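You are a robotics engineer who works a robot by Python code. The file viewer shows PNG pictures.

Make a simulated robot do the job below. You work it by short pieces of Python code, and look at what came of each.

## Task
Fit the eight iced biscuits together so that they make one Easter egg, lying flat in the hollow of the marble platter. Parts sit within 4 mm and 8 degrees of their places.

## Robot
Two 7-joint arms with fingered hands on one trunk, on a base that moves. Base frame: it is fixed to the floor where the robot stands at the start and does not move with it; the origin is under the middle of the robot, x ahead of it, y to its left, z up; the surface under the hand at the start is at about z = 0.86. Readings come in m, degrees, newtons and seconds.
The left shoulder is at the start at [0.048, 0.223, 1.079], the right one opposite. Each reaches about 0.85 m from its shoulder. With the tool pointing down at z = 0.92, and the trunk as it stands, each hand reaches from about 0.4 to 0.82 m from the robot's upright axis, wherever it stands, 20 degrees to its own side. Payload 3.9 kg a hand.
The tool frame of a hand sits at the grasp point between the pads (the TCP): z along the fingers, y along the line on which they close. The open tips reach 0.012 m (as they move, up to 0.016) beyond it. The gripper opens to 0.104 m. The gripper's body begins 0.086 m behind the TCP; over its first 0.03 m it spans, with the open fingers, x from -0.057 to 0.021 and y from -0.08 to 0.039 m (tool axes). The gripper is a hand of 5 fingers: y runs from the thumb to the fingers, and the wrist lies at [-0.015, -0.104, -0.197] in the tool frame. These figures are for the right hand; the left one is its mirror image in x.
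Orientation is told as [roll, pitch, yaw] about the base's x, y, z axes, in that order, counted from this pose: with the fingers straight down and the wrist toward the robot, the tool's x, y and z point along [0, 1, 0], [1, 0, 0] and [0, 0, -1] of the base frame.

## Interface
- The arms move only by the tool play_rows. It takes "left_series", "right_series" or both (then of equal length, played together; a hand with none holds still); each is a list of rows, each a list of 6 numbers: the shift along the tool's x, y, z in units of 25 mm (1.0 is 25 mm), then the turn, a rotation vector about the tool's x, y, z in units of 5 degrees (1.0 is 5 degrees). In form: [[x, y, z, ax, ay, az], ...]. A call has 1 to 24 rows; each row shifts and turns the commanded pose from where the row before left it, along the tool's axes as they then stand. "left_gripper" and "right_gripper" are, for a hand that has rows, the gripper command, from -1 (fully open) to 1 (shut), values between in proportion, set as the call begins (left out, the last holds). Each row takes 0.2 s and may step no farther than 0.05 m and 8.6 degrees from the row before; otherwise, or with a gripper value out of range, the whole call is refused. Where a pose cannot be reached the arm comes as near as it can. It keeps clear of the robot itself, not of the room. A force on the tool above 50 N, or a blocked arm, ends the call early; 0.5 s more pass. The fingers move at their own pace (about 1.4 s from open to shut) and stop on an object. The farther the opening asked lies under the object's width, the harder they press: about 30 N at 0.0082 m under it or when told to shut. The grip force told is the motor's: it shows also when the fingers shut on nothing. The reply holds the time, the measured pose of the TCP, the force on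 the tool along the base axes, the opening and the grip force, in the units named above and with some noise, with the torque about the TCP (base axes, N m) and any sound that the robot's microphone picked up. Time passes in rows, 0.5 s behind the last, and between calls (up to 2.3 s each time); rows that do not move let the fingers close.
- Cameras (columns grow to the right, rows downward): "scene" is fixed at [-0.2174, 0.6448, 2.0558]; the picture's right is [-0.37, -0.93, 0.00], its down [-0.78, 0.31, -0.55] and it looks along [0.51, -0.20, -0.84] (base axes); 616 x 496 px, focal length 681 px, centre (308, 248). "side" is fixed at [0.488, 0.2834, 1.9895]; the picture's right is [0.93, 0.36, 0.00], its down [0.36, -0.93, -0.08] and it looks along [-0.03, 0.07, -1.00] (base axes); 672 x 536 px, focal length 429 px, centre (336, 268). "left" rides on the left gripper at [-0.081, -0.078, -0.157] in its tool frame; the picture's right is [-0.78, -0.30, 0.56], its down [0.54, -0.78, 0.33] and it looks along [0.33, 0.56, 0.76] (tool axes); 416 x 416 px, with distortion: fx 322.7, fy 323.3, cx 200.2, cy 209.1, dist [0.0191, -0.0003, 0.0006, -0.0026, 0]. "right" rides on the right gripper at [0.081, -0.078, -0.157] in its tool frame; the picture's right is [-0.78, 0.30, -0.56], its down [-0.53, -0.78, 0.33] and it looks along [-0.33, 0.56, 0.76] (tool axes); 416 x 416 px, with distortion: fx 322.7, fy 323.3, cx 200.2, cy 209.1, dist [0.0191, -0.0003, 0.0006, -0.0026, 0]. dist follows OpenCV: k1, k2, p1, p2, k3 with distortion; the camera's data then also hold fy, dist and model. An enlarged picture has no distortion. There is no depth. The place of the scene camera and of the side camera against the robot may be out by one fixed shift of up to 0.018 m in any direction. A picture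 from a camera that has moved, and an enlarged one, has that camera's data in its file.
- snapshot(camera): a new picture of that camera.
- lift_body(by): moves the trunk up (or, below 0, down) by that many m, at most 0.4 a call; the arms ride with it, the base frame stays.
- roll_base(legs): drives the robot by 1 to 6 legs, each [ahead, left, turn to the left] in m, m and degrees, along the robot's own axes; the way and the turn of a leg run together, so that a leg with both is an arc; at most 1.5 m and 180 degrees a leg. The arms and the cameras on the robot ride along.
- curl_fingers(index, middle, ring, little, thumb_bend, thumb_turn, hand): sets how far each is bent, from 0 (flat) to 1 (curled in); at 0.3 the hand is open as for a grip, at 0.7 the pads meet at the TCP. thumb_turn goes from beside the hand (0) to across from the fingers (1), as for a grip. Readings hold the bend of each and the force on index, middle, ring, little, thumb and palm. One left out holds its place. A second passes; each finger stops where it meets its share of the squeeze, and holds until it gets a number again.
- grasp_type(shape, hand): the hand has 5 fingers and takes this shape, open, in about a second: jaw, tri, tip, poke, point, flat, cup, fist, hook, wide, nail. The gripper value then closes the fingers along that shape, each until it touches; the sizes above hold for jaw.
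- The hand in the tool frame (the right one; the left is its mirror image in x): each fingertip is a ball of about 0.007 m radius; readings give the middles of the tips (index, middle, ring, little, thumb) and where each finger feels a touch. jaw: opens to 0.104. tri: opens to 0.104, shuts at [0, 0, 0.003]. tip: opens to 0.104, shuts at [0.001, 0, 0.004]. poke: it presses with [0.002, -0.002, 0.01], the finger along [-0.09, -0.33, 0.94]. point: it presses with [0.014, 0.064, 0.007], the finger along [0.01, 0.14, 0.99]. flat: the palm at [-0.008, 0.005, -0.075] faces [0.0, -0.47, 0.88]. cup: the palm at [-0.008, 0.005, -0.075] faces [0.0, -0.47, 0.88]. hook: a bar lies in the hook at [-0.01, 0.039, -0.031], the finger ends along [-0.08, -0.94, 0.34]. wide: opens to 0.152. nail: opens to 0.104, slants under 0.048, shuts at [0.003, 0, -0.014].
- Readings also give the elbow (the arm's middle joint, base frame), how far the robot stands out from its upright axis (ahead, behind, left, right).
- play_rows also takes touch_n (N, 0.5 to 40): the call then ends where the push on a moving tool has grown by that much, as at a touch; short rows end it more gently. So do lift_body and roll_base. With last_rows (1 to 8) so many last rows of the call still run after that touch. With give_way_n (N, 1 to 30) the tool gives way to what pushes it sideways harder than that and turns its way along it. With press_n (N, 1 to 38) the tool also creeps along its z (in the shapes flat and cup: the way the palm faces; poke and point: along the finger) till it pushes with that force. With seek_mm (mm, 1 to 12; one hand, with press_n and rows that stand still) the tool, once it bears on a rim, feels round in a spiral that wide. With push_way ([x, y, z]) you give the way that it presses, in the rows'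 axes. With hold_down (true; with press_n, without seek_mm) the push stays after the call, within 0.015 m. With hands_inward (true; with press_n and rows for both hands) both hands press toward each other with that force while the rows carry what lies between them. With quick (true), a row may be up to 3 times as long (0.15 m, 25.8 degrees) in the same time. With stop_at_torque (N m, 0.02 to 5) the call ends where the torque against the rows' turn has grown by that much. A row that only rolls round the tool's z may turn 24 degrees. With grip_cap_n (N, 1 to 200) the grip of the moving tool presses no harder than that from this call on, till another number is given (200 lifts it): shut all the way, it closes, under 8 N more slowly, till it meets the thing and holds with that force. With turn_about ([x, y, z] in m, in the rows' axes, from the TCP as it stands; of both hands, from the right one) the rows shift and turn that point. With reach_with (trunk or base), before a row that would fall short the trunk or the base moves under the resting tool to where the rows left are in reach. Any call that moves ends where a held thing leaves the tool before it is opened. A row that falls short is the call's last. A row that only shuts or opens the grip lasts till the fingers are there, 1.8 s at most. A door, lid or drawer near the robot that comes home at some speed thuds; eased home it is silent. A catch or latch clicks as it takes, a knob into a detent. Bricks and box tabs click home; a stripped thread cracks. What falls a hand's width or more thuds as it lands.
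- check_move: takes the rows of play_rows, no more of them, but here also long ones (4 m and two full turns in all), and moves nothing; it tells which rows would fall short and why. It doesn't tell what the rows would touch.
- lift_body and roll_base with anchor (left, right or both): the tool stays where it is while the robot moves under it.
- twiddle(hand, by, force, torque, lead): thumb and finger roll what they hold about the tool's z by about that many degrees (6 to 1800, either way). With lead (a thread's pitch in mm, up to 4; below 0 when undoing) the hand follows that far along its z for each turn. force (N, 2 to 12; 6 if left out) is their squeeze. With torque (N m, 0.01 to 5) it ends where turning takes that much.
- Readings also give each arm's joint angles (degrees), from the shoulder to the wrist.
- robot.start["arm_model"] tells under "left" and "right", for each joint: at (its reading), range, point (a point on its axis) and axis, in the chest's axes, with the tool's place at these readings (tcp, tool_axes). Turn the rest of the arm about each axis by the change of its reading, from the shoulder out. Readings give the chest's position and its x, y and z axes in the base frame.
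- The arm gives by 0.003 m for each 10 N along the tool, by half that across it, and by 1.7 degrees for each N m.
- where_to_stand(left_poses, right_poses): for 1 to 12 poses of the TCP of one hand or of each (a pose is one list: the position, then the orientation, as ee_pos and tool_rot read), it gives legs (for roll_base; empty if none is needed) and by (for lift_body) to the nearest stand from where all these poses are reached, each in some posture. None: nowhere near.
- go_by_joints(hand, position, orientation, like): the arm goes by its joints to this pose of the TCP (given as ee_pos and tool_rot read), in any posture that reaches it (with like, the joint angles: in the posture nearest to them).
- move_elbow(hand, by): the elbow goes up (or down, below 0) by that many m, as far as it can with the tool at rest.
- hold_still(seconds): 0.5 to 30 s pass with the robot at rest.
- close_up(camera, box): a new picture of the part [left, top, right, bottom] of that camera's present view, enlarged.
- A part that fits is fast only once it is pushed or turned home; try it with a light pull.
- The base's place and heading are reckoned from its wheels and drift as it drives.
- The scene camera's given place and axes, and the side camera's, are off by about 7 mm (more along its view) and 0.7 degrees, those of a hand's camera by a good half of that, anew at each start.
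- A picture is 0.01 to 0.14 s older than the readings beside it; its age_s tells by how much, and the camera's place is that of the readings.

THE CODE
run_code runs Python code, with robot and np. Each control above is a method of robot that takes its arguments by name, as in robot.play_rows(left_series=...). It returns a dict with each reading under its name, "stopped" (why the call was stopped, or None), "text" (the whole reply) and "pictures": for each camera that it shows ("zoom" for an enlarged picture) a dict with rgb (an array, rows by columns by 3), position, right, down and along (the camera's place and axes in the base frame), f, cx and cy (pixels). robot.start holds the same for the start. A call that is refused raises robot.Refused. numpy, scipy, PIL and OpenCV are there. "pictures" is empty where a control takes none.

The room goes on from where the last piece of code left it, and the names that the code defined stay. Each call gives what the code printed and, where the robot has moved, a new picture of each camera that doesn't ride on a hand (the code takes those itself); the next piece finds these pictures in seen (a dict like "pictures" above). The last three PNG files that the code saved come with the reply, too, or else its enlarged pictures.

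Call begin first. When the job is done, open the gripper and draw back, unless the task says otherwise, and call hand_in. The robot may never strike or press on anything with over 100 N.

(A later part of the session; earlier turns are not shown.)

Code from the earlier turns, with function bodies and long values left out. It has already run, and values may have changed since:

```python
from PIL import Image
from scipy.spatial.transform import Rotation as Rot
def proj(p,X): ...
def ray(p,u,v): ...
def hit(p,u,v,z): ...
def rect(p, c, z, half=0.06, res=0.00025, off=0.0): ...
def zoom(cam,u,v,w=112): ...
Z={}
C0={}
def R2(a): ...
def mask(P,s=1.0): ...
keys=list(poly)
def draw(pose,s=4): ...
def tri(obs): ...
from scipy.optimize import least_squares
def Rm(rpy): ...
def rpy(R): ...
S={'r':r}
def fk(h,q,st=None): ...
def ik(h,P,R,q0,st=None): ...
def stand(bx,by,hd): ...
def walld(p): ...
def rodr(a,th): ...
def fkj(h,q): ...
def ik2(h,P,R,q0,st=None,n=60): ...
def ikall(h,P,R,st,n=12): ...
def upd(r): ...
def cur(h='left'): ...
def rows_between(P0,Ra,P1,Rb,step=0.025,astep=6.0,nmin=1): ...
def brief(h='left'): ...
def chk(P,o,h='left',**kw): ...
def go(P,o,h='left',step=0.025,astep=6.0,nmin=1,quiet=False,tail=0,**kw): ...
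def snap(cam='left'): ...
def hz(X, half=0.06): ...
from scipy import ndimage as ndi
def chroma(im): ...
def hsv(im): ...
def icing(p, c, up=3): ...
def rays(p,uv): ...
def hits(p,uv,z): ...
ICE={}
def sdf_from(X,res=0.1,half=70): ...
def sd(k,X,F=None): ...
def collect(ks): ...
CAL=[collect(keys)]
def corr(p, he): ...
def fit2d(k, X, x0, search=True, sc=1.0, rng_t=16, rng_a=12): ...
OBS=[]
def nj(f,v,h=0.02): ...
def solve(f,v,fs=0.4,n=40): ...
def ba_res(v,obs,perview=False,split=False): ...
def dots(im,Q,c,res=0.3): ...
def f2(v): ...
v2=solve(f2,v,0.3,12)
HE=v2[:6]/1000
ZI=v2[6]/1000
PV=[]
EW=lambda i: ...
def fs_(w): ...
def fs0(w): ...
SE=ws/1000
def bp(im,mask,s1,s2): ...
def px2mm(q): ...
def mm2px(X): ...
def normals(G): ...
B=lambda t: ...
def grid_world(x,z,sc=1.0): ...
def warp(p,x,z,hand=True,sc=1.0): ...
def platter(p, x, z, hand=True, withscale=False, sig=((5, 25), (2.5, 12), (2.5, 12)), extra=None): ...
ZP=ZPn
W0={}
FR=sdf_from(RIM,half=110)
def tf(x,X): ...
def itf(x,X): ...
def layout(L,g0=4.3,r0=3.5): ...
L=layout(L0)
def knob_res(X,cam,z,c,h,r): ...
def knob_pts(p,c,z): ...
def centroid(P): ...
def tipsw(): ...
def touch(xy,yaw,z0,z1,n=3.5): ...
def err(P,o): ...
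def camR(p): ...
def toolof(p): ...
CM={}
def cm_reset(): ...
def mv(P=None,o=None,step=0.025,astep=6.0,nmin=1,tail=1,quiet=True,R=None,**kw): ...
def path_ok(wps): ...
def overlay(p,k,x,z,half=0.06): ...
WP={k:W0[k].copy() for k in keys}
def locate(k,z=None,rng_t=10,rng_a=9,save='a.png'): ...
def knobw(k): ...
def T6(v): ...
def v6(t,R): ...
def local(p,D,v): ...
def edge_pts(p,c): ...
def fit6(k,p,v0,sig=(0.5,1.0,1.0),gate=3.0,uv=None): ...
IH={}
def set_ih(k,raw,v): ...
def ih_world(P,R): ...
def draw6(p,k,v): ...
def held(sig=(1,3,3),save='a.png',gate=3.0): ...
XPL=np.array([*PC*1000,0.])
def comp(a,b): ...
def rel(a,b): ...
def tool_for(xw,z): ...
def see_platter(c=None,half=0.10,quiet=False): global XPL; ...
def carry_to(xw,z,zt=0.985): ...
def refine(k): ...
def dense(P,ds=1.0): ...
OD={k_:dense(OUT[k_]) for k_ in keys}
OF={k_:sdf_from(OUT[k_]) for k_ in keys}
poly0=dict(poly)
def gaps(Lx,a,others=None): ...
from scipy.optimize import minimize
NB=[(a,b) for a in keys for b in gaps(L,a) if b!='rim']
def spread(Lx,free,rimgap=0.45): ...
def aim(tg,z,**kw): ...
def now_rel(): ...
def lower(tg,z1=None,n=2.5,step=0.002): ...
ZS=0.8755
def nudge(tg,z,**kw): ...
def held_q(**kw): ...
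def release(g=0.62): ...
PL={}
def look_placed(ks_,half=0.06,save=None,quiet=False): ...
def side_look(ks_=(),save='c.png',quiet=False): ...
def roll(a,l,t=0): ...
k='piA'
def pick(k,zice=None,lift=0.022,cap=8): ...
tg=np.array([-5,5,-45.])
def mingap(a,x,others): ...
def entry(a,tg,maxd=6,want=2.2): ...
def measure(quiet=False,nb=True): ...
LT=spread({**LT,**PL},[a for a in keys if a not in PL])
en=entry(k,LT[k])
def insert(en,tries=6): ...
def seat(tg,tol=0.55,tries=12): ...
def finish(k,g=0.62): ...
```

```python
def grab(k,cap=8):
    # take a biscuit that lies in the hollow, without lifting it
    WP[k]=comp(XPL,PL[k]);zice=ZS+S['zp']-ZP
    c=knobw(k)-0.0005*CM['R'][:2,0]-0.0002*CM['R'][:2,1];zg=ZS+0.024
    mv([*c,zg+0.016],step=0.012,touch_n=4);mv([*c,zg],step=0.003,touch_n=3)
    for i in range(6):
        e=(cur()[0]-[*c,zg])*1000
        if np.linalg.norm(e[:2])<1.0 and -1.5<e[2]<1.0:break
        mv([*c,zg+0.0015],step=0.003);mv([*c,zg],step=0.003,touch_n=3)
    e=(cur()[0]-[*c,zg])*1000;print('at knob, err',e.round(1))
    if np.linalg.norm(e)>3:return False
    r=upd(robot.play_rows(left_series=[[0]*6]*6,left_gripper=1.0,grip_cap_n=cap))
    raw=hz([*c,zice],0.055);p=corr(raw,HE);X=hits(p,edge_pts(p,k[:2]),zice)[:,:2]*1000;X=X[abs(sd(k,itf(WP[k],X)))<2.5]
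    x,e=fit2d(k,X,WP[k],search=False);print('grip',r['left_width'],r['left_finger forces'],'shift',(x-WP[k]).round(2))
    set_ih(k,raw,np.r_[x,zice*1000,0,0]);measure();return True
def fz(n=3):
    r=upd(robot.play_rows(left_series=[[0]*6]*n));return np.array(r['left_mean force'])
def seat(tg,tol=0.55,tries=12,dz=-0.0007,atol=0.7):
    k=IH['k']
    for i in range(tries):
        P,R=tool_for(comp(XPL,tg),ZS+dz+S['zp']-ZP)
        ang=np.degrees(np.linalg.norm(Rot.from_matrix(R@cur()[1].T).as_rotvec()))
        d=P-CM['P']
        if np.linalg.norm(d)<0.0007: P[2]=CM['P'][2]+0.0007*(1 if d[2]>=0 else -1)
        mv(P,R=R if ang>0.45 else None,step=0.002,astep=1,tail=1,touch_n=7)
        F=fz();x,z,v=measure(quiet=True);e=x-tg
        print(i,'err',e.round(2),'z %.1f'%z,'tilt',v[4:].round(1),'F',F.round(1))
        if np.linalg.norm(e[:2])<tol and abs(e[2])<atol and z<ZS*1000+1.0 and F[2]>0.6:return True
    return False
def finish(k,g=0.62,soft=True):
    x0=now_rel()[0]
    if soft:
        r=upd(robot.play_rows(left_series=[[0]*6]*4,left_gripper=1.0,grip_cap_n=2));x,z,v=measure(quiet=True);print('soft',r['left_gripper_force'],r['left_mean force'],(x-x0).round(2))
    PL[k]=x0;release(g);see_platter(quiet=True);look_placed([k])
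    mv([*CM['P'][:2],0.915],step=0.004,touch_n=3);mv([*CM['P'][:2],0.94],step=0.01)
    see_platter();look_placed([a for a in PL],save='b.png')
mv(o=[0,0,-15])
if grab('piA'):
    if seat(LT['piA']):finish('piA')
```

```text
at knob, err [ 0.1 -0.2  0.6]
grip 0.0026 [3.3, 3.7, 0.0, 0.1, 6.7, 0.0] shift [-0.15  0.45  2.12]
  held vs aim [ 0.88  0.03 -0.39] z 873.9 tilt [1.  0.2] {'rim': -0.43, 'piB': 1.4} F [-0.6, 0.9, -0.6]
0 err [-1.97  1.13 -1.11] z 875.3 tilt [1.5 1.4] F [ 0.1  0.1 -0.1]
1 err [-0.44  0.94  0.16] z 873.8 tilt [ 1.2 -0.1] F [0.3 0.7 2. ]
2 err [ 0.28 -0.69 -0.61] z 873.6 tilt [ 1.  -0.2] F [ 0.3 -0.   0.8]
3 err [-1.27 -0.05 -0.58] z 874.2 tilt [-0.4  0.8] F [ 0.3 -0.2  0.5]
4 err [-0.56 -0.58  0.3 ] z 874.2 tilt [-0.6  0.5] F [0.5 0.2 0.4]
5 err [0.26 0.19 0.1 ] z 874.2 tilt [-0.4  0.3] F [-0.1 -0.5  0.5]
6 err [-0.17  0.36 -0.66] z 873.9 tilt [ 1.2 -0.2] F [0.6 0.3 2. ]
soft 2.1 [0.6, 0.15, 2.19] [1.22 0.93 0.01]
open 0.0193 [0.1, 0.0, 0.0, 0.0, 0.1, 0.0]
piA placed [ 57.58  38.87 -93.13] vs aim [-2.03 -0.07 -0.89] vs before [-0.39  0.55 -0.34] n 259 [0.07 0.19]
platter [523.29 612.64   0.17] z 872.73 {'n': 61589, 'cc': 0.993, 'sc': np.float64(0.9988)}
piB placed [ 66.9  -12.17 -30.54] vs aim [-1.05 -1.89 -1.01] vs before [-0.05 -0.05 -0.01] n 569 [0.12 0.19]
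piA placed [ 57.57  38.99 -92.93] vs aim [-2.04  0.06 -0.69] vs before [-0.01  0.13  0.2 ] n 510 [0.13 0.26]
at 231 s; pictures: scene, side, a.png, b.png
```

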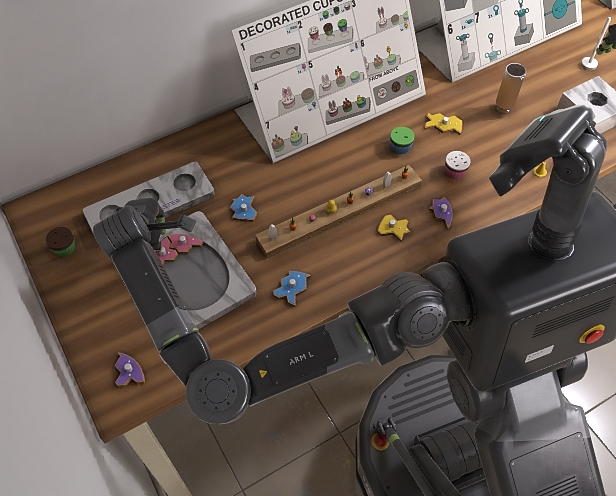

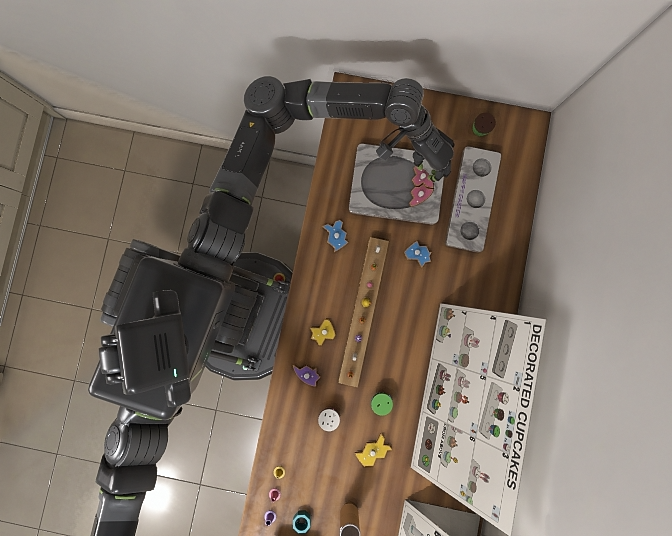

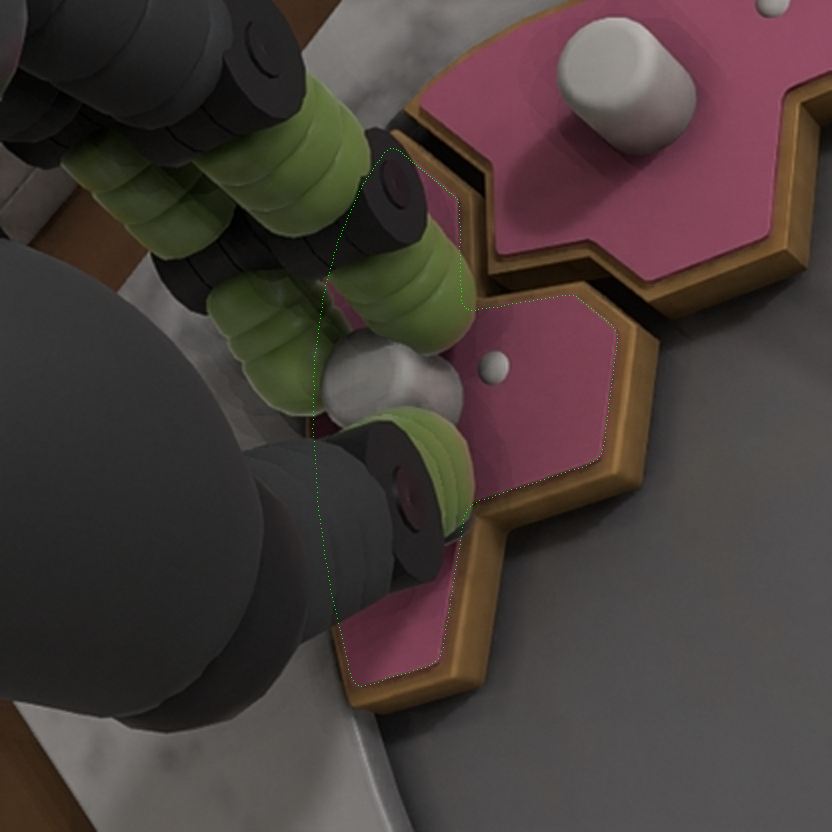

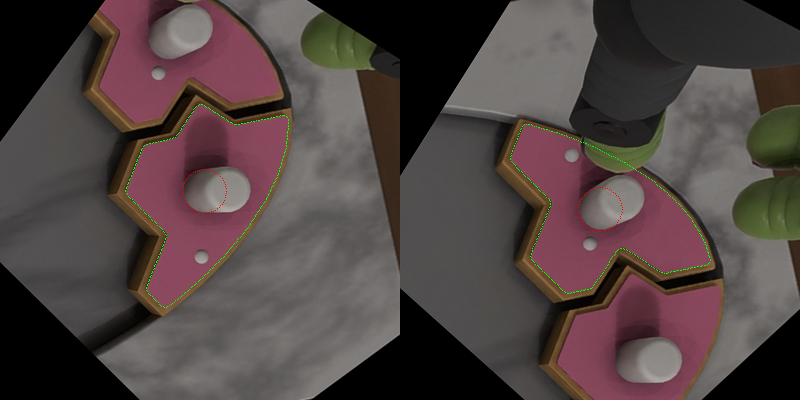

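```python
for c in CAL+PV+[snap()]:
    P,R=toolof(c);print(((P-c['P'])*1000).round(2),np.degrees(Rot.from_matrix(R@c['R'].T).as_rotvec()).round(2))
mv([0.60,0.66,0.98],[0,0,-20]);see_platter(np.r_[0.57,0.60,ZP],0.11);look_placed(list(PL),save='b.png');side_look(list(PL))
```

```text
[-0.48 -0.2   0.37] [ 0.06 -0.07 -0.15]
[ 0.55 -0.68 -1.26] [-0.04  0.06 -0.03]
[ 0.01  0.22 -0.8 ] [ 0.11 -0.04 -0.15]
[-0.17 -0.25  1.42] [-0.09  0.08  0.08]
[-1.05  0.14  1.68] [0.04 0.03 0.07]
[-1.44  0.33 -0.19] [ 0.08  0.03 -0.06]
[ 0.39  1.24 -0.97] [0.06 0.06 0.08]
[1.33 0.76 1.27] [-0.01 -0.    0.04]
[ 1.1   2.2  -0.14] [-0.01 -0.03  0.14]
[-0.24  0.23 -1.1 ] [-0.04 -0.01  0.01]
[-0.74 -1.37  0.9 ] [-0.08 -0.12  0.09]
[-0.15  0.22 -0.9 ] [ 0.01  0.04 -0.1 ]
[ 1.19 -0.08  0.21] [ 0.24 -0.07 -0.01]
[-0.7  -0.78 -0.54] [-0.24 -0.09  0.1 ]
[ 0.9   0.56 -0.14] [-0.03  0.01 -0.09]
[-0.37  0.62  0.17] [ 0.02 -0.02 -0.03]
[-1.48  0.72 -0.24] [-0.03  0.    0.05]
platter [523.3  611.61   0.14] z 872.76 {'n': 85933, 'cc': 0.972, 'sc': np.float64(0.9991)}
piB placed [ 66.87 -12.18 -30.47] vs aim [-1.08 -1.9  -0.94] vs before [-0.03 -0.02  0.07] n 592 [0.09 0.15]
piA placed [ 57.58  38.96 -92.91] vs aim [-2.03  0.03 -0.67] vs before [ 0.01 -0.03  0.02] n 627 [0.08 0.16]
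platter by side [ 0.04 -0.    0.  ] {'n': 176918, 'cc': 0.851, 'sc': 1.0}
piB side [ 66.71 -12.06 -30.42] vs aim [-1.24 -1.78 -0.89] vs hand [-0.16  0.13  0.05] n 354 [0.04 0.1 ]
piA side [ 57.45  38.97 -92.91] vs aim [-2.16  0.04 -0.68] vs hand [-0.13  0.01 -0.01] n 366 [0.08 0.17]
at 232 s; pictures: scene, side, b.png, c.png
```

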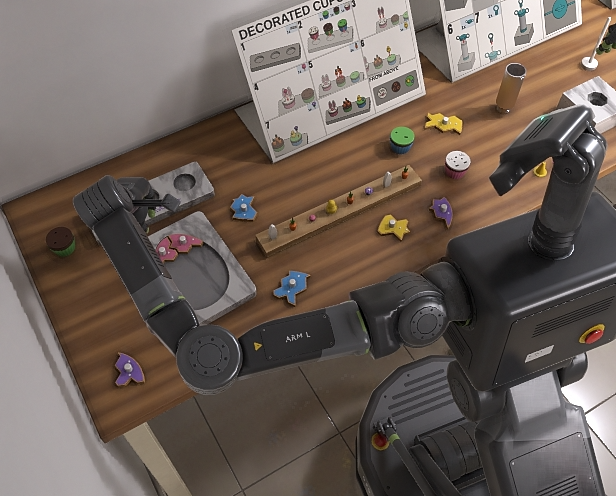

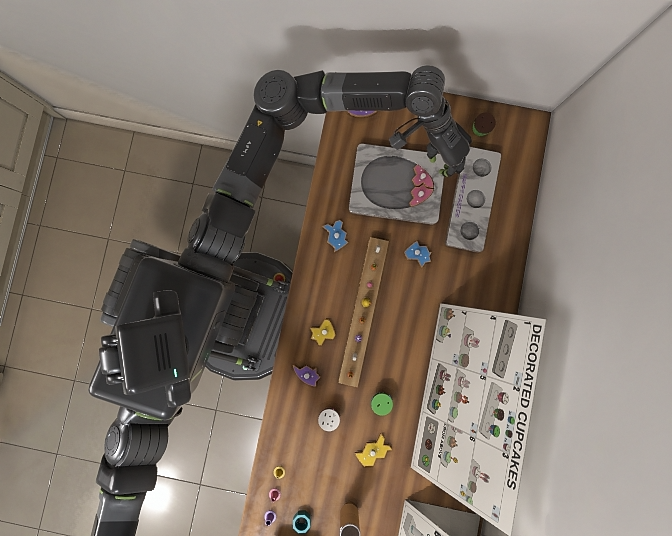

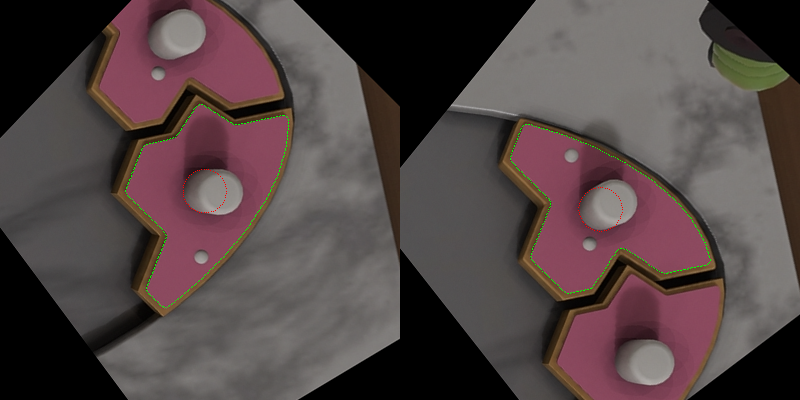

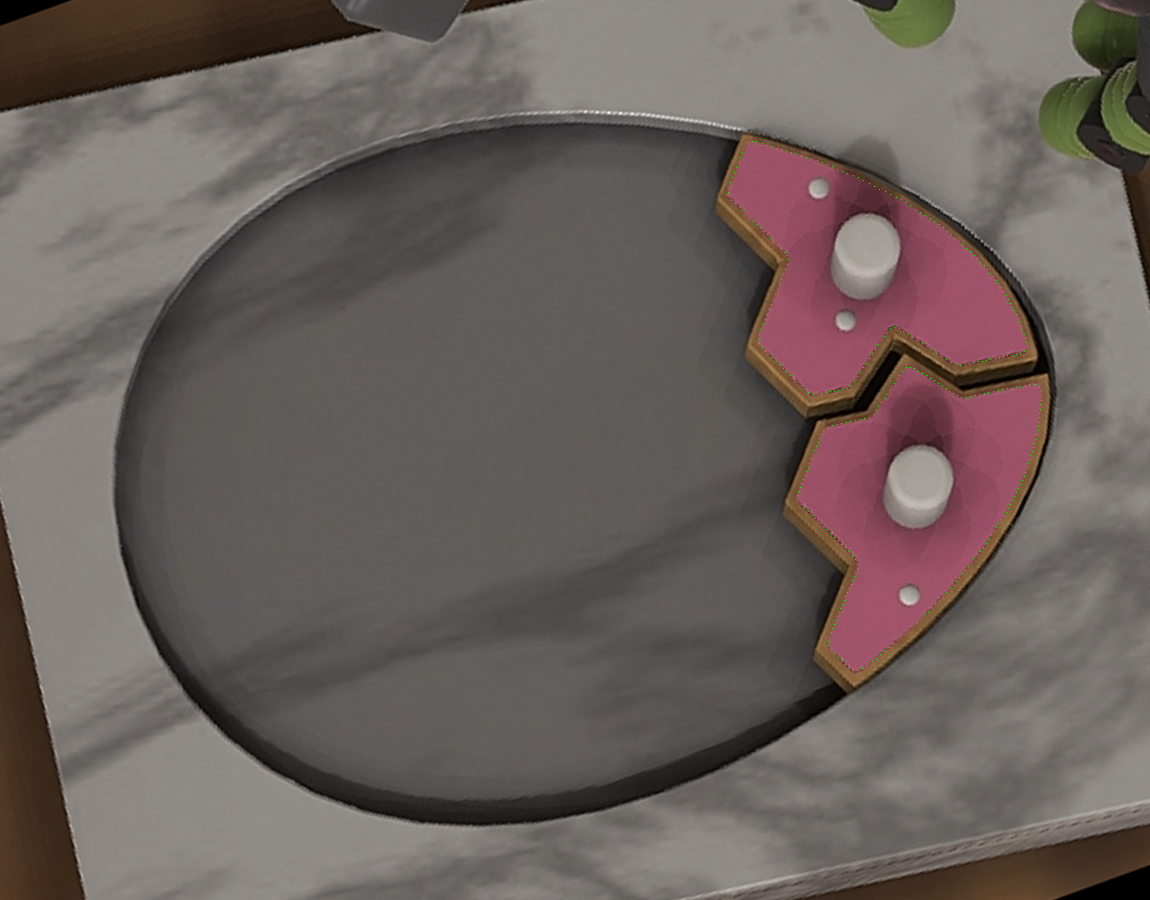

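```python
def cur(h='left'):
    if h!='left':
        r=S['r'];return np.array(r[h+'_ee_pos']),Rm(r[h+'_tool_rot'])
    if S.get('cur_for') is not S['r']:
        S['cur']=toolof(robot.snapshot(camera='left')['pictures']['left']);S['cur_for']=S['r']
    return S['cur'][0].copy(),S['cur'][1].copy()
PL['piB']=np.array([66.8,-12.1,-30.45]);PL['piA']=np.array([57.5,38.97,-92.9])
mv([0.56,0.65,0.94],[0,0,-10]);P0,R0_=cur();cum=np.zeros(3)
for d in [(0,0,0),(0,.6,0),(0,.6,0),(.6,0,0),(-.6,-1.2,0),(0,0,2),(0,0,2),(0,0,-4),(0,.3,0),(0,.3,0)]:
    r=upd(robot.play_rows(left_series=[[d[0]/25,d[1]/25,d[2]/25,0,0,0],[0]*6]));cum+=R0_@np.array(d)
    P,R=cur();see_platter(quiet=True)
    print(d,'camera',((P-P0)*1000-cum).round(2),'reading',((np.array(r['left_ee_pos'])-P0)*1000-cum).round(2),'platter',XPL.round(2),round(S['zp']*1000,2))
cm_reset()
```

```text
(0, 0, 0) camera [-0.11  0.04 -0.13] reading [-0.45 -0.83 -0.03] platter [524.1  612.74   0.19] 872.51
(0, 0.6, 0) camera [-0.69  0.14 -0.13] reading [-0.94 -0.73  0.07] platter [524.04 612.75   0.19] 872.49
(0, 0.6, 0) camera [-0.63 -0.    0.25] reading [-1.83 -0.13 -0.63] platter [524.17 612.07   0.13] 873.71
(0.6, 0, 0) camera [-0.25  0.5  -0.31] reading [-0.03  0.08  0.07] platter [524.07 612.34   0.13] 873.16
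(-0.6, -1.2, 0) camera [-0.17  0.56 -1.21] reading [-0.15  0.87  0.87] platter [523.61 611.96   0.18] 872.13
(0, 0, 2) camera [-1.04  0.01  0.97] reading [-0.85  0.06  0.57] platter [523.23 611.9    0.08] 874.0
(0, 0, 2) camera [-1.86 -0.29 -0.85] reading [-1.86 -0.85 -0.03] platter [523.   611.99   0.  ] 872.41
(0, 0, -4) camera [-0.64 -1.88 -0.1 ] reading [-0.45 -0.63  0.67] platter [523.81 610.98   0.08] 872.96
(0, 0.3, 0) camera [-0.94 -1.76 -0.11] reading [-0.75 -0.48  0.67] platter [523.76 610.97   0.08] 872.96
(0, 0.3, 0) camera [-0.12 -0.54  0.74] reading [-0.94  0.37  0.57] platter [524.17 611.7    0.09] 873.85
at 238 s; pictures: scene, side, 419_zoom.png, 422_zoom.png, 425_zoom.png
```

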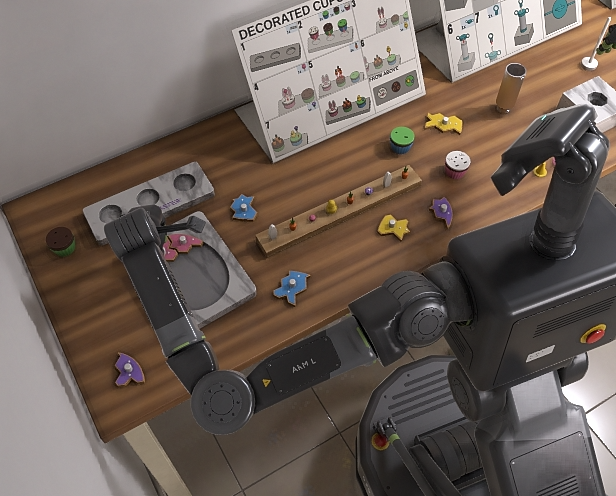

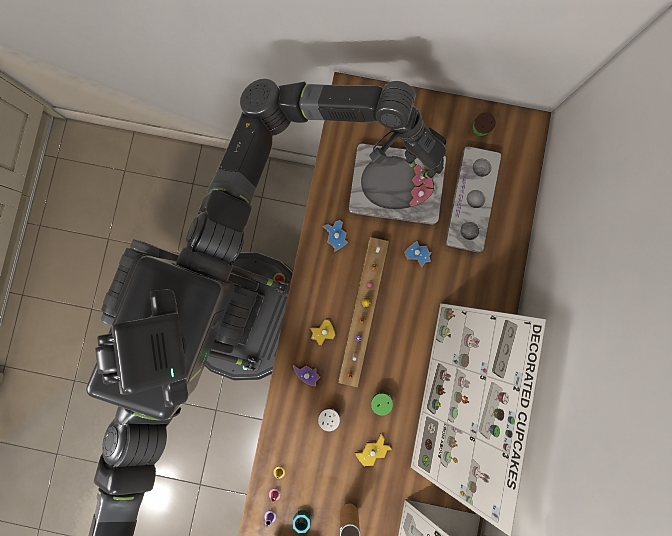

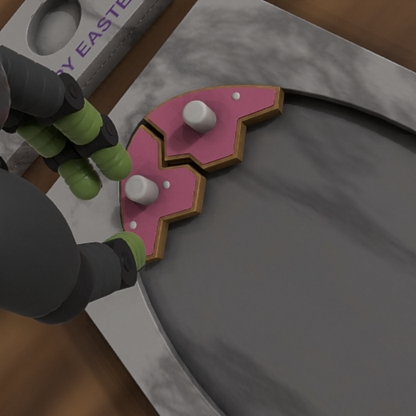

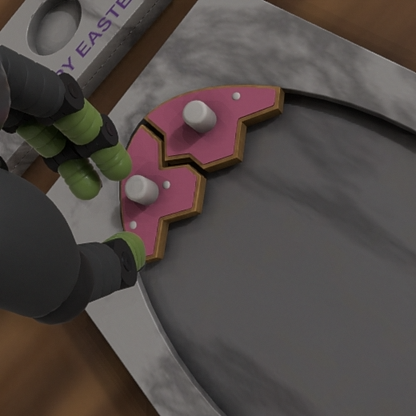

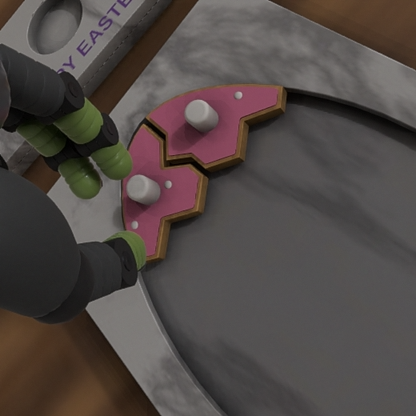

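```python
ICE0={a:ICE[a].copy() for a in keys}
def build(t):
    I={};F={}
    for a in keys:
        X=ICE0[a];n=normals(ndi.gaussian_filter1d(X,1.5,axis=0,mode='wrap'));n=n*np.sign(np.mean(np.sum(n*(X-X.mean(0)),1)))
        cam=corr(Z[a],SE)['position']*1000;w=(X+W0[a][:2]-cam[:2])/(cam[2]-ZI*1000)
        I[a]=X-n*(t/2*abs(np.sum(n*w,1)))[:,None];F[a]=sdf_from(I[a])
    return I,F
TI=0.0
def sil(k,p,D,v,t=None):
    t=TI if t is None else t
    tt,R=T6(v);o=(p['position']*1000-tt)@R;d=D@R
    f=lambda h:(o+((h-o[2])/d[:,2])[:,None]*d)[:,:2]
    return np.minimum(sd(k,f(t/2)),sd(k,f(-t/2)))
for t in [0,0.5,0.8,1.1,1.5]:
    I_,SDF=build(t);out=[]
    for o_ in OBS:
        p=corr(corr(o_['p'],HE),v2[22+6*o_['i']:28+6*o_['i']]/1000);a=o_['k']
        if np.linalg.norm(p['position']-C0[a])>0.43:continue
        D=rays(p,o_['uv'][::2]);f=lambda w:sil(a,p,D,[w[0],w[1],w[2],ZI*1000,0,0],t)-w[3]
        s=least_squares(f,[*W0[a],0],jac=lambda w:nj(f,w),loss='cauchy',f_scale=0.15);out.append((a[:2],np.median(abs(s.fun)),s.x[3]))
    print(t,[(c,np.mean([o_[1] for o_ in out if o_[0]==c]).round(4),np.mean([o_[2] for o_ in out if o_[0]==c]).round(3),np.std([o_[2] for o_ in out if o_[0]==c]).round(3)) for c in ('bl','pi')])
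```

```text
0 [('bl', np.float64(0.0471), np.float64(0.14), np.float64(0.115)), ('pi', np.float64(0.0642), np.float64(0.359), np.float64(0.184))]
0.5 [('bl', np.float64(0.0405), np.float64(0.058), np.float64(0.055)), ('pi', np.float64(0.0519), np.float64(0.174), np.float64(0.119))]
0.8 [('bl', np.float64(0.0407), np.float64(0.009), np.float64(0.038)), ('pi', np.float64(0.0494), np.float64(0.064), np.float64(0.08))]
1.1 [('bl', np.float64(0.0465), np.float64(-0.04), np.float64(0.057)), ('pi', np.float64(0.0476), np.float64(-0.042), np.float64(0.057))]
1.5 [('bl', np.float64(0.0566), np.float64(-0.105), np.float64(0.102)), ('pi', np.float64(0.053), np.float64(-0.189), np.float64(0.072))]
at 238 s; pictures: none, as the robot has not moved
```

```python
TI=0.85;ICE,SDF=build(TI);ICE=dict(ICE)
poly=poly0;INS=1.58
OUT={a:refine(a) for a in keys};OD={a:dense(OUT[a]) for a in keys};OF={a:sdf_from(OUT[a]) for a in keys};poly=OUT
L=layout(L,4.2,2.9);LT=spread(L,keys,0.4)
for a in keys:print(a,L[a].round(2),gaps(L,a),'|',(LT[a]-L[a]).round(2),gaps(LT,a))
def fit6(k,p,v0,sig=(0.5,1.0,1.0),gate=3.0,uv=None):
    uv=edge_pts(p,k[:2]) if uv is None else uv
    if len(uv)<40:return None,dict(n=len(uv))
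    D=rays(p,uv);v=np.r_[v0,0.]
    for gt,fs in ((gate,0.6),(1.0,0.2),(0.4,0.1)):
        ok=abs(sil(k,p,D,v[:6])-v[6])<gt
        if ok.sum()<40:return None,dict(n=int(ok.sum()))
        f=lambda w:np.r_[sil(k,p,D[ok],w[:6])-w[6],0.25*(w[3:6]-v0[3:6])/np.array(sig),5*w[6]]
        loss=lambda z:np.where(np.arange(len(z))<len(z)-4,np.stack([2*(np.sqrt(1+z)-1),(1+z)**-.5,-.5*(1+z)**-1.5]),np.stack([z,np.ones_like(z),0*z]))
        v=least_squares(f,v,jac=lambda w:nj(f,w),loss=loss,f_scale=fs,max_nfev=30).x
    e=f(v)[:-4];J=nj(f,v);C=np.linalg.inv(J.T@J)*0.25**2
    return v[:6],dict(n=int(ok.sum()),of=len(uv),res=round(float(np.median(abs(e))),3),off=round(float(v[6]),2),sd=np.sqrt(np.diag(C))[:6].round(2))
def flat(k,p,x0,z,gate=2.0,uv=None):
    v,i=fit6(k,p,np.r_[x0,z*1000,0,0],(0.01,0.01,0.01),gate,uv)
    return (None if v is None else v[:3]),i
def look_placed(ks_,half=0.06,save=None,quiet=False,full=False):
    tiles=[]
    for a in ks_:
        xw=comp(XPL,PL[a]);z=ZS+S['zp']-ZP
        p=corr(hz([*xw[:2]/1000,z],half),HE);x,i=flat(a,p,xw,z)
        if x is None or i['n']<120 or i['sd'][:2].max()>0.2 or i['sd'][2]>0.35:
            if not quiet:print(a,'not seen well')
            continue
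        xr=rel(XPL,x)
        if not quiet:print(a,'placed',xr.round(2),'vs aim',(xr-LT[a]).round(2),'moved',(xr-PL[a]).round(2),'n',i['n'],i['res'])
        if full:
            v,i=fit6(a,p,np.r_[x,z*1000,0,0],(3,5,5));print('    free fit: z %.2f'%(v[3]-(S['zp']-ZP)*1000),'tilt',v[4:].round(2),i)
        PL[a]=xr;tiles.append(overlay(p,a,x,z))
    if save and tiles:
        while len(tiles)>4 and len(tiles)<8:tiles.append(tiles[0]*0)
        Image.fromarray(np.hstack(tiles) if len(tiles)<=4 else np.vstack([np.hstack(tiles[:4]),np.hstack(tiles[4:])])).save(save)
see_platter();look_placed(list(PL),full=True,save='a.png')
```

```text
blB edge 7 kept 5.6
yeB edge 0 kept 1.9
gap 4.219059054949499 rim 2.9650616379879007 res [0.11003596 0.33597966]
gap 4.236355647420629 rim 2.9257916078178794 res [0.10238397 0.32627177]
gap 4.253440566683813 rim 2.8666224660921644 res [0.09227151 0.31701897]
gap 4.249737477007333 rim 2.8635590017172836 res [0.09060361 0.32543535]
puA [-56.02 -33.8  -66.86] {'rim': 1.26, 'yeA': 0.9, 'puB': 0.95, 'yeB': 0.8} | [-0.7  -0.62  0.07] {'rim': 0.35, 'yeA': 1.37, 'puB': 1.37, 'yeB': 1.0}
blA [ 26.07 -23.38 -27.25] {'rim': 1.27, 'blB': 0.9, 'piA': 0.99, 'piB': 0.95, 'yeA': 0.92, 'yeB': 0.96} | [ 0.45 -0.4  -0.08] {'rim': 0.71, 'blB': 1.58, 'piA': 1.66, 'piB': 1.17, 'yeA': 1.36, 'yeB': 1.24}
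blB [ 11.47  41.32 -65.59] {'rim': 1.01, 'blA': 0.9, 'piA': 0.84, 'yeB': 0.92} | [-0.05  0.65  0.17] {'rim': 0.38, 'blA': 1.58, 'piA': 1.14, 'yeB': 1.44}
piA [ 59.39  38.13 -92.37] {'rim': 0.67, 'blA': 0.99, 'blB': 0.84, 'piB': 0.96} | [ 0.46  0.65 -0.36] {'rim': 0.29, 'blA': 1.66, 'blB': 1.14, 'piB': 1.47}
piB [ 67.11 -10.57 -30.32] {'rim': 0.74, 'blA': 0.95, 'piA': 0.96} | [ 0.79 -0.19  0.65] {'rim': 0.26, 'blA': 1.17, 'piA': 1.47}
yeA [ -11.41  -42.02 -125.83] {'rim': 0.9, 'puA': 0.9, 'blA': 0.92, 'yeB': 0.69} | [-0.12 -0.57 -0.17] {'rim': 0.35, 'puA': 1.37, 'blA': 1.36, 'yeB': 1.44}
puB [-70.88  15.38 -96.19] {'rim': 1.09, 'puA': 0.95, 'yeB': 0.14} | [-1.06 -0.1   0.41] {'rim': 0.36, 'puA': 1.37, 'yeB': 0.87}
yeB [ -26.46   22.76 -132.65] {'rim': 0.98, 'puA': 0.8, 'blA': 0.96, 'blB': 0.92, 'yeA': 0.69, 'puB': 0.14} | [-0.49  0.19  0.17] {'rim': 0.59, 'puA': 1.0, 'blA': 1.24, 'blB': 1.44, 'yeA': 1.44, 'puB': 0.87}
platter [524.16 611.7    0.09] z 873.87 {'n': 57837, 'cc': 0.995, 'sc': np.float64(1.0039)}
piB placed [ 66.94 -12.14 -30.42] vs aim [-0.97 -1.39 -0.76] moved [ 0.14 -0.04  0.03] n 558 0.044
    free fit: z 875.85 tilt [ 0.07 -0.02] {'n': 558, 'of': 905, 'res': 0.04, 'off': -0.04, 'sd': array([0.18, 0.03, 0.07, 0.32, 0.14, 0.15])}
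piA placed [ 57.65  38.93 -92.91] vs aim [-2.2   0.16 -0.18] moved [ 0.15 -0.04 -0.01] n 407 0.046
    free fit: z 875.82 tilt [-0.1  -0.18] {'n': 407, 'of': 909, 'res': 0.037, 'off': -0.03, 'sd': array([0.21, 0.11, 0.08, 0.38, 0.17, 0.18])}
at 238 s; pictures: a.png
```

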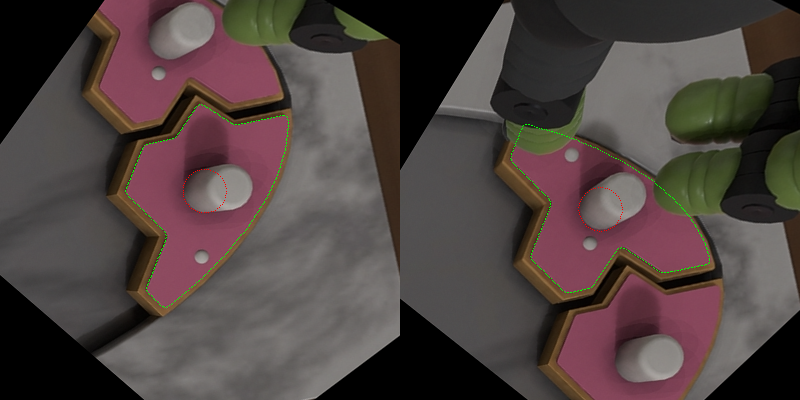

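```python
ZS=0.8758
def mv(P=None,o=None,step=0.025,astep=6.0,nmin=1,tail=1,quiet=True,R=None,**kw):
    P=CM['P'].copy() if P is None else np.array(P,float)
    Rb=R if R is not None else (CM['R'] if o is None else Rm(o))
    dist=np.linalg.norm(P-CM['P']);d=(P-CM['P'])/max(dist,1e-9)
    rows=rows_between(CM['P'],CM['R'],P,Rb,step,astep,nmin)+[[0.]*6]*tail
    for i in range(0,len(rows),24):
        r=upd(robot.play_rows(left_series=rows[i:i+24],**kw))
        if r['stopped']:break
    p,Rme=cur();p=(p+np.array(r['left_ee_pos']))/2
    CM['P']=P;CM['R']=Rb
    if r['stopped']:CM['P']=P+d*((p-P)@d)
    e=p-CM['P']
    if np.linalg.norm(e)>0.005 or np.degrees(np.linalg.norm(Rot.from_matrix(Rme@Rb.T).as_rotvec()))>2:
        print('off target',e.round(4));cm_reset();quiet=False
    elif dist>0.02: CM['P']=CM['P']+0.4*e;CM['R']=Rot.from_rotvec(0.4*Rot.from_matrix(Rme@Rb.T).as_rotvec()).as_matrix()@Rb
    if not quiet or (r['stopped'] and 'touch_n' not in kw):brief()
    return r
def measure(quiet=False,seated=False,save='a.png'):
    k=IH['k'];see_platter(quiet=True);dz=(S['zp']-ZP)*1000
    P,R=cur();v0=ih_world(P,R)
    raw=hz(np.array([v0[0],v0[1],v0[3]])/1000,0.052);p=corr(raw,HE);uv=edge_pts(p,k[:2])
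    v,i=fit6(k,p,v0,(0.7,2,2),2.5,uv)
    if v is None or i['res']>0.09 or i['n']<120:print('POOR held fit',i)
    if v is None:v=v0
    S['free']=v.copy()
    if seated and abs(v[3]-dz-ZS*1000)<1.2 and np.linalg.norm(v[4:])<1.5:
        v_,i=fit6(k,p,np.r_[v[:3],ZS*1000+dz,0,0],(0.15,0.3,0.3),1.5,uv)
        if v_ is not None:v=v_
    set_ih(k,raw,v);CM['P'],CM['R']=toolof(raw)
    if save:Image.fromarray(draw6(p,k,v)).save(save)
    x=rel(XPL,v[:3])
    if not quiet:print('  held vs aim',(x-LT[k]).round(2),'z %.1f'%(v[3]-dz),'tilt',v[4:].round(1),gaps({**PL,k:x},k),'F',S['r']['left_ft_force'])
    return x,v[3]-dz,v
def aim(tg,z,**kw):
    P,R=tool_for(comp(XPL,tg),z+S['zp']-ZP);return mv(P,R=R,**kw)
def seat(tg,tol=0.4,tries=10,atol=0.6):
    k=IH['k']
    for i in range(tries+1):
        F=fz();x,z,v=measure(quiet=True,seated=True);e=x-tg
        print(i,'err',e.round(2),'z %.1f'%(S['free'][3]-(S['zp']-ZP)*1000),'tilt',S['free'][4:].round(1),'F',F.round(1))
        if np.linalg.norm(e[:2])<tol and abs(e[2])<atol and z<ZS*1000+0.6 and F[2]>0.5:PL[k]=x;return True
        if i==tries or np.linalg.norm(F[:2])>4:break
        dz=np.clip((F[2]-1.5)/3.5,-0.5,1.0) if F[2]>0.35 else min(ZS*1000-z,0)-0.5
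        aim(x-0.85*e,(z+dz)/1000,step=0.0015,astep=1,tail=1,touch_n=6)
    PL[k]=x;return False
def finish(k,g=0.62):
    upd(robot.play_rows(left_series=[[0]*6]*4,left_gripper=1.0,grip_cap_n=2))
    release(g)
    mv([*CM['P'][:2],0.915],step=0.004,touch_n=3);mv([*CM['P'][:2],0.94],step=0.01)
    see_platter();look_placed([a for a in PL],save='b.png')
def grab(k,cap=8):
    WP[k]=comp(XPL,PL[k]);c=knobw(k);mv([*c,0.93]);see_platter(quiet=True);look_placed([k],quiet=True);cm_reset()
    WP[k]=comp(XPL,PL[k]);dz=S['zp']-ZP
    c=knobw(k)-0.0005*CM['R'][:2,0]-0.0002*CM['R'][:2,1];zg=ZS+dz+0.0238
    mv([*c,zg+0.016],step=0.012,touch_n=4);r=mv([*c,zg],step=0.003,touch_n=3)
    e=(cur()[0]-[*c,zg])*1000;print('at knob, err',e.round(1),r['stopped'])
    if np.linalg.norm(e)>3:return False
    r=upd(robot.play_rows(left_series=[[0]*6]*6,left_gripper=1.0,grip_cap_n=cap))
    print('grip',r['left_width'],r['left_finger forces'])
    see_platter(quiet=True);raw=hz([*c,ZS],0.055);set_ih(k,raw,np.r_[comp(XPL,PL[k]),(ZS+S['zp']-ZP)*1000,0,0]);measure(seated=True);return True
mv([0.58,0.645,0.94],[0,0,-12])
if grab('piA'):
    seat(LT['piA']);finish('piA')
```

```text
at knob, err [ 0.4 -0.3 -1.3] None
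grip 0.0043 [2.6, 2.4, 0.0, 0.1, 4.4, 0.1]
  held vs aim [-1.66  0.05  0.72] z 875.8 tilt [0.1 0. ] {'rim': 1.06, 'piB': 2.52} F [0.0, 0.3, -0.5]
0 err [-1.61  0.21  0.04] z 875.6 tilt [-0.2  0.3] F [ 0.2  0.2 -0. ]
1 err [-0.85  0.48 -0.13] z 875.7 tilt [-0.4  0.3] F [ 0.1 -0.   0. ]
2 err [-0.38  0.01 -0.14] z 875.4 tilt [0.  0.1] F [-0.1  0.3  1. ]
open 0.02 [0.0, 0.0, 0.0, 0.1, 0.0, 0.1]
platter [522.85 612.14   0.08] z 872.62 {'n': 61535, 'cc': 0.995, 'sc': np.float64(0.9983)}
piB placed [ 66.75 -12.16 -30.46] vs aim [-1.16 -1.41 -0.79] moved [-0.19 -0.02 -0.03] n 570 0.038
piA placed [ 59.19  38.48 -93.35] vs aim [-0.66 -0.29 -0.62] moved [-0.28 -0.3  -0.48] n 453 0.044
at 253 s; pictures: scene, side, a.png, b.png
```

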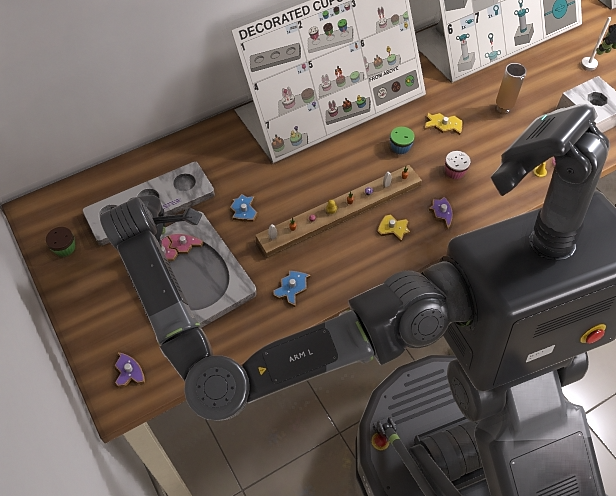

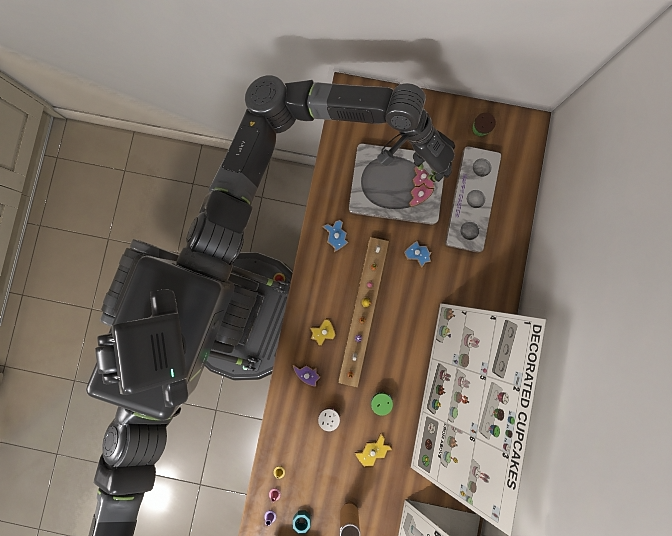

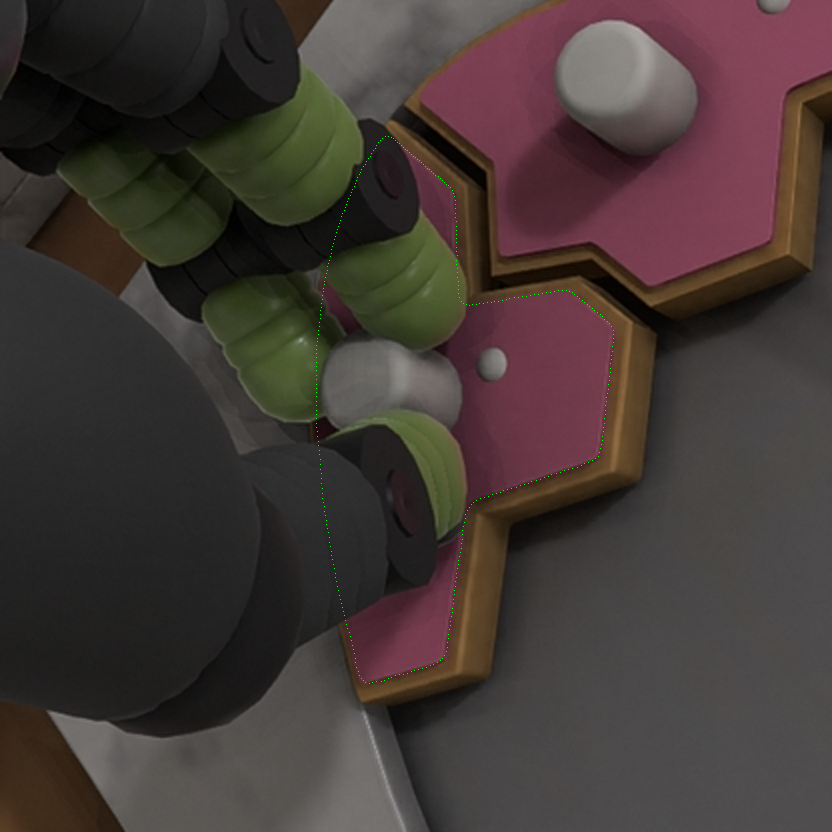

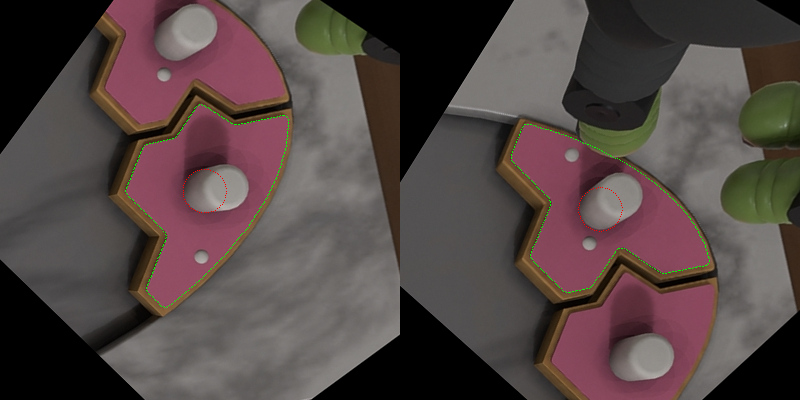

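```python
mv([0.59,0.605,0.94],[0,0,5])
if grab('piB'):
    seat(LT['piB']+[0,0.1,0]);finish('piB')
def locate(k,z=None,rng_t=10,rng_a=9,save='a.png'):
    z=ZI if z is None else z
    raw=hz([*WP[k][:2]/1000,z],0.065);p=corr(raw,HE);uv=edge_pts(p,k[:2]);X=hits(p,uv,z)[:,:2]*1000
    X=X[sd(k,itf(WP[k],X))<rng_t+6]
    x,e=fit2d(k,X,WP[k],rng_t=rng_t,rng_a=rng_a)
    v,i=fit6(k,p,np.r_[x,z*1000,0,0],(0.6,0.1,0.1),1.5,uv);x=v[:3]
    print(k,'at',x.round(2),'moved',(x-WP[k]).round(2),'z %.1f'%v[3],i['n'],i['res'])
    WP[k]=x;S['zl']=v[3]/1000;CM['P'],CM['R']=toolof(raw)
    if save:Image.fromarray(np.hstack([p['rgb'][:400],overlay(p,k,x,S['zl'])])).save(save)
    return x
def pick(k,lift=0.022,cap=8):
    zice=S['zl']
    c=knobw(k)-0.0005*CM['R'][:2,0]-0.0002*CM['R'][:2,1];zg=zice+0.0238
    mv([*c,zg+0.016],step=0.012,touch_n=5);r=mv([*c,zg],step=0.003,touch_n=3)
    e=(cur()[0]-[*c,zg])*1000;print('at knob, err',e.round(1),r['stopped'])
    if np.linalg.norm(e)>3:return None
    r=upd(robot.play_rows(left_series=[[0]*6]*6,left_gripper=1.0,grip_cap_n=cap))
    print('grip',r['left_width'],r['left_gripper_force'],r['left_finger forces'],r['left_mean force'])
    raw=hz([*c,zice],0.055);p=corr(raw,HE);X=hits(p,edge_pts(p,k[:2]),zice)[:,:2]*1000;X=X[abs(sd(k,itf(WP[k],X)))<5]
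    x,e=fit2d(k,X,WP[k],rng_t=4,rng_a=9);print('shift in grip',(x-WP[k]).round(2))
    set_ih(k,raw,np.r_[x,zice*1000,0,0]);held_q(sig=(1,3,3))
    mv([*CM['P'][:2],zg+lift],step=0.005);v=held(sig=(2,4,4));print(S['r']['left_finger forces'],S['r']['stopped'])
    return v
def approach(k,yaw,zt=0.975,g=0.45):
    c=knobw(k);wps=[([*CM['P'][:2],zt],rpy(CM['R'])),([*c,zt],[0,0,yaw]),([*c,0.93],[0,0,yaw])]
    if not path_ok(wps+[([*c,0.883],[0,0,yaw])]):return False
    mv(*wps[0],left_gripper=g);mv(*wps[1]);mv(*wps[2],step=0.015,quiet=False);locate(k);return True
k='blB'
if approach(k,48):pick(k)
```

```text
at knob, err [ 0.3 -1.2 -2.2] None
grip 0.0041 [3.6, 4.4, 0.0, 0.0, 7.0, 0.1]
  held vs aim [-1.3  -0.97 -0.88] z 875.8 tilt [-0.1  0.3] {'rim': 0.79, 'piA': 1.98} F [0.2, 1.3, -0.3]
0 err [-1.2  -1.   -0.96] z 876.1 tilt [0.1 1.2] F [-0.2  0.4  0. ]
1 err [-0.33  0.59 -0.71] z 876.1 tilt [-0.1  1. ] F [ 0.2 -0.1  0.1]
2 err [-0.58  0.11  0.38] z 875.5 tilt [-0.1  0.1] F [ 0.1 -0.2  0.6]
3 err [-0.26 -0.24  0.25] z 875.9 tilt [0.4 0.6] F [-0.3  0.1  0.3]
4 err [-0.15 -0.01  0.06] z 875.5 tilt [-0.1 -0. ] F [ 0.8 -0.7  1.6]
open 0.0198 [0.0, 0.0, 0.1, 0.0, 0.3, 0.0]
platter [523.69 611.08   0.08] z 873.18 {'n': 57887, 'cc': 0.988, 'sc': np.float64(1.0008)}
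piB placed [ 67.31 -10.45 -29.38] vs aim [-0.59  0.31  0.28] moved [-0.45  0.22  0.23] n 471 0.03
piA placed [ 59.02  38.55 -93.07] vs aim [-0.84 -0.22 -0.34] moved [-0.18  0.07  0.28] n 279 0.038
pos [0.6363, 0.4586, 0.9296] rot [0.0, -0.3, 47.7] F [-0.6, 0.6, 0.1] w 0.0279 gf 0.0 q [-40.3, 116.7, 48.1, 116.2, 67.0, -83.5, 98.4] elb [0.3277, 0.5866, 1.1754] stop None
blB at [635.58 458.71   0.01] moved [-0.92  0.54  0.01] z 859.4 523 0.035
at knob, err [1.1 0.7 1.4] None
grip 0.0016 5.7 [4.1, 2.5, 0.0, 0.0, 6.3, 0.0] [-0.04, -0.1, 0.04]
shift in grip [ 1.11  0.64 -6.55]
held [635.44 459.52  -3.26 880.97   0.83   3.88] change [-0.76  0.32  3.51 -0.19  0.92  3.95] {'n': 478, 'of': 478, 'res': 0.028, 'off': -0.01, 'sd': array([0.02, 0.14, 0.06, 0.21, 0.18, 0.12])}
[5.4, 2.8, 0.0, 0.0, 7.8, 0.0] None
at 284 s; pictures: scene, side, b.png, a.png
```

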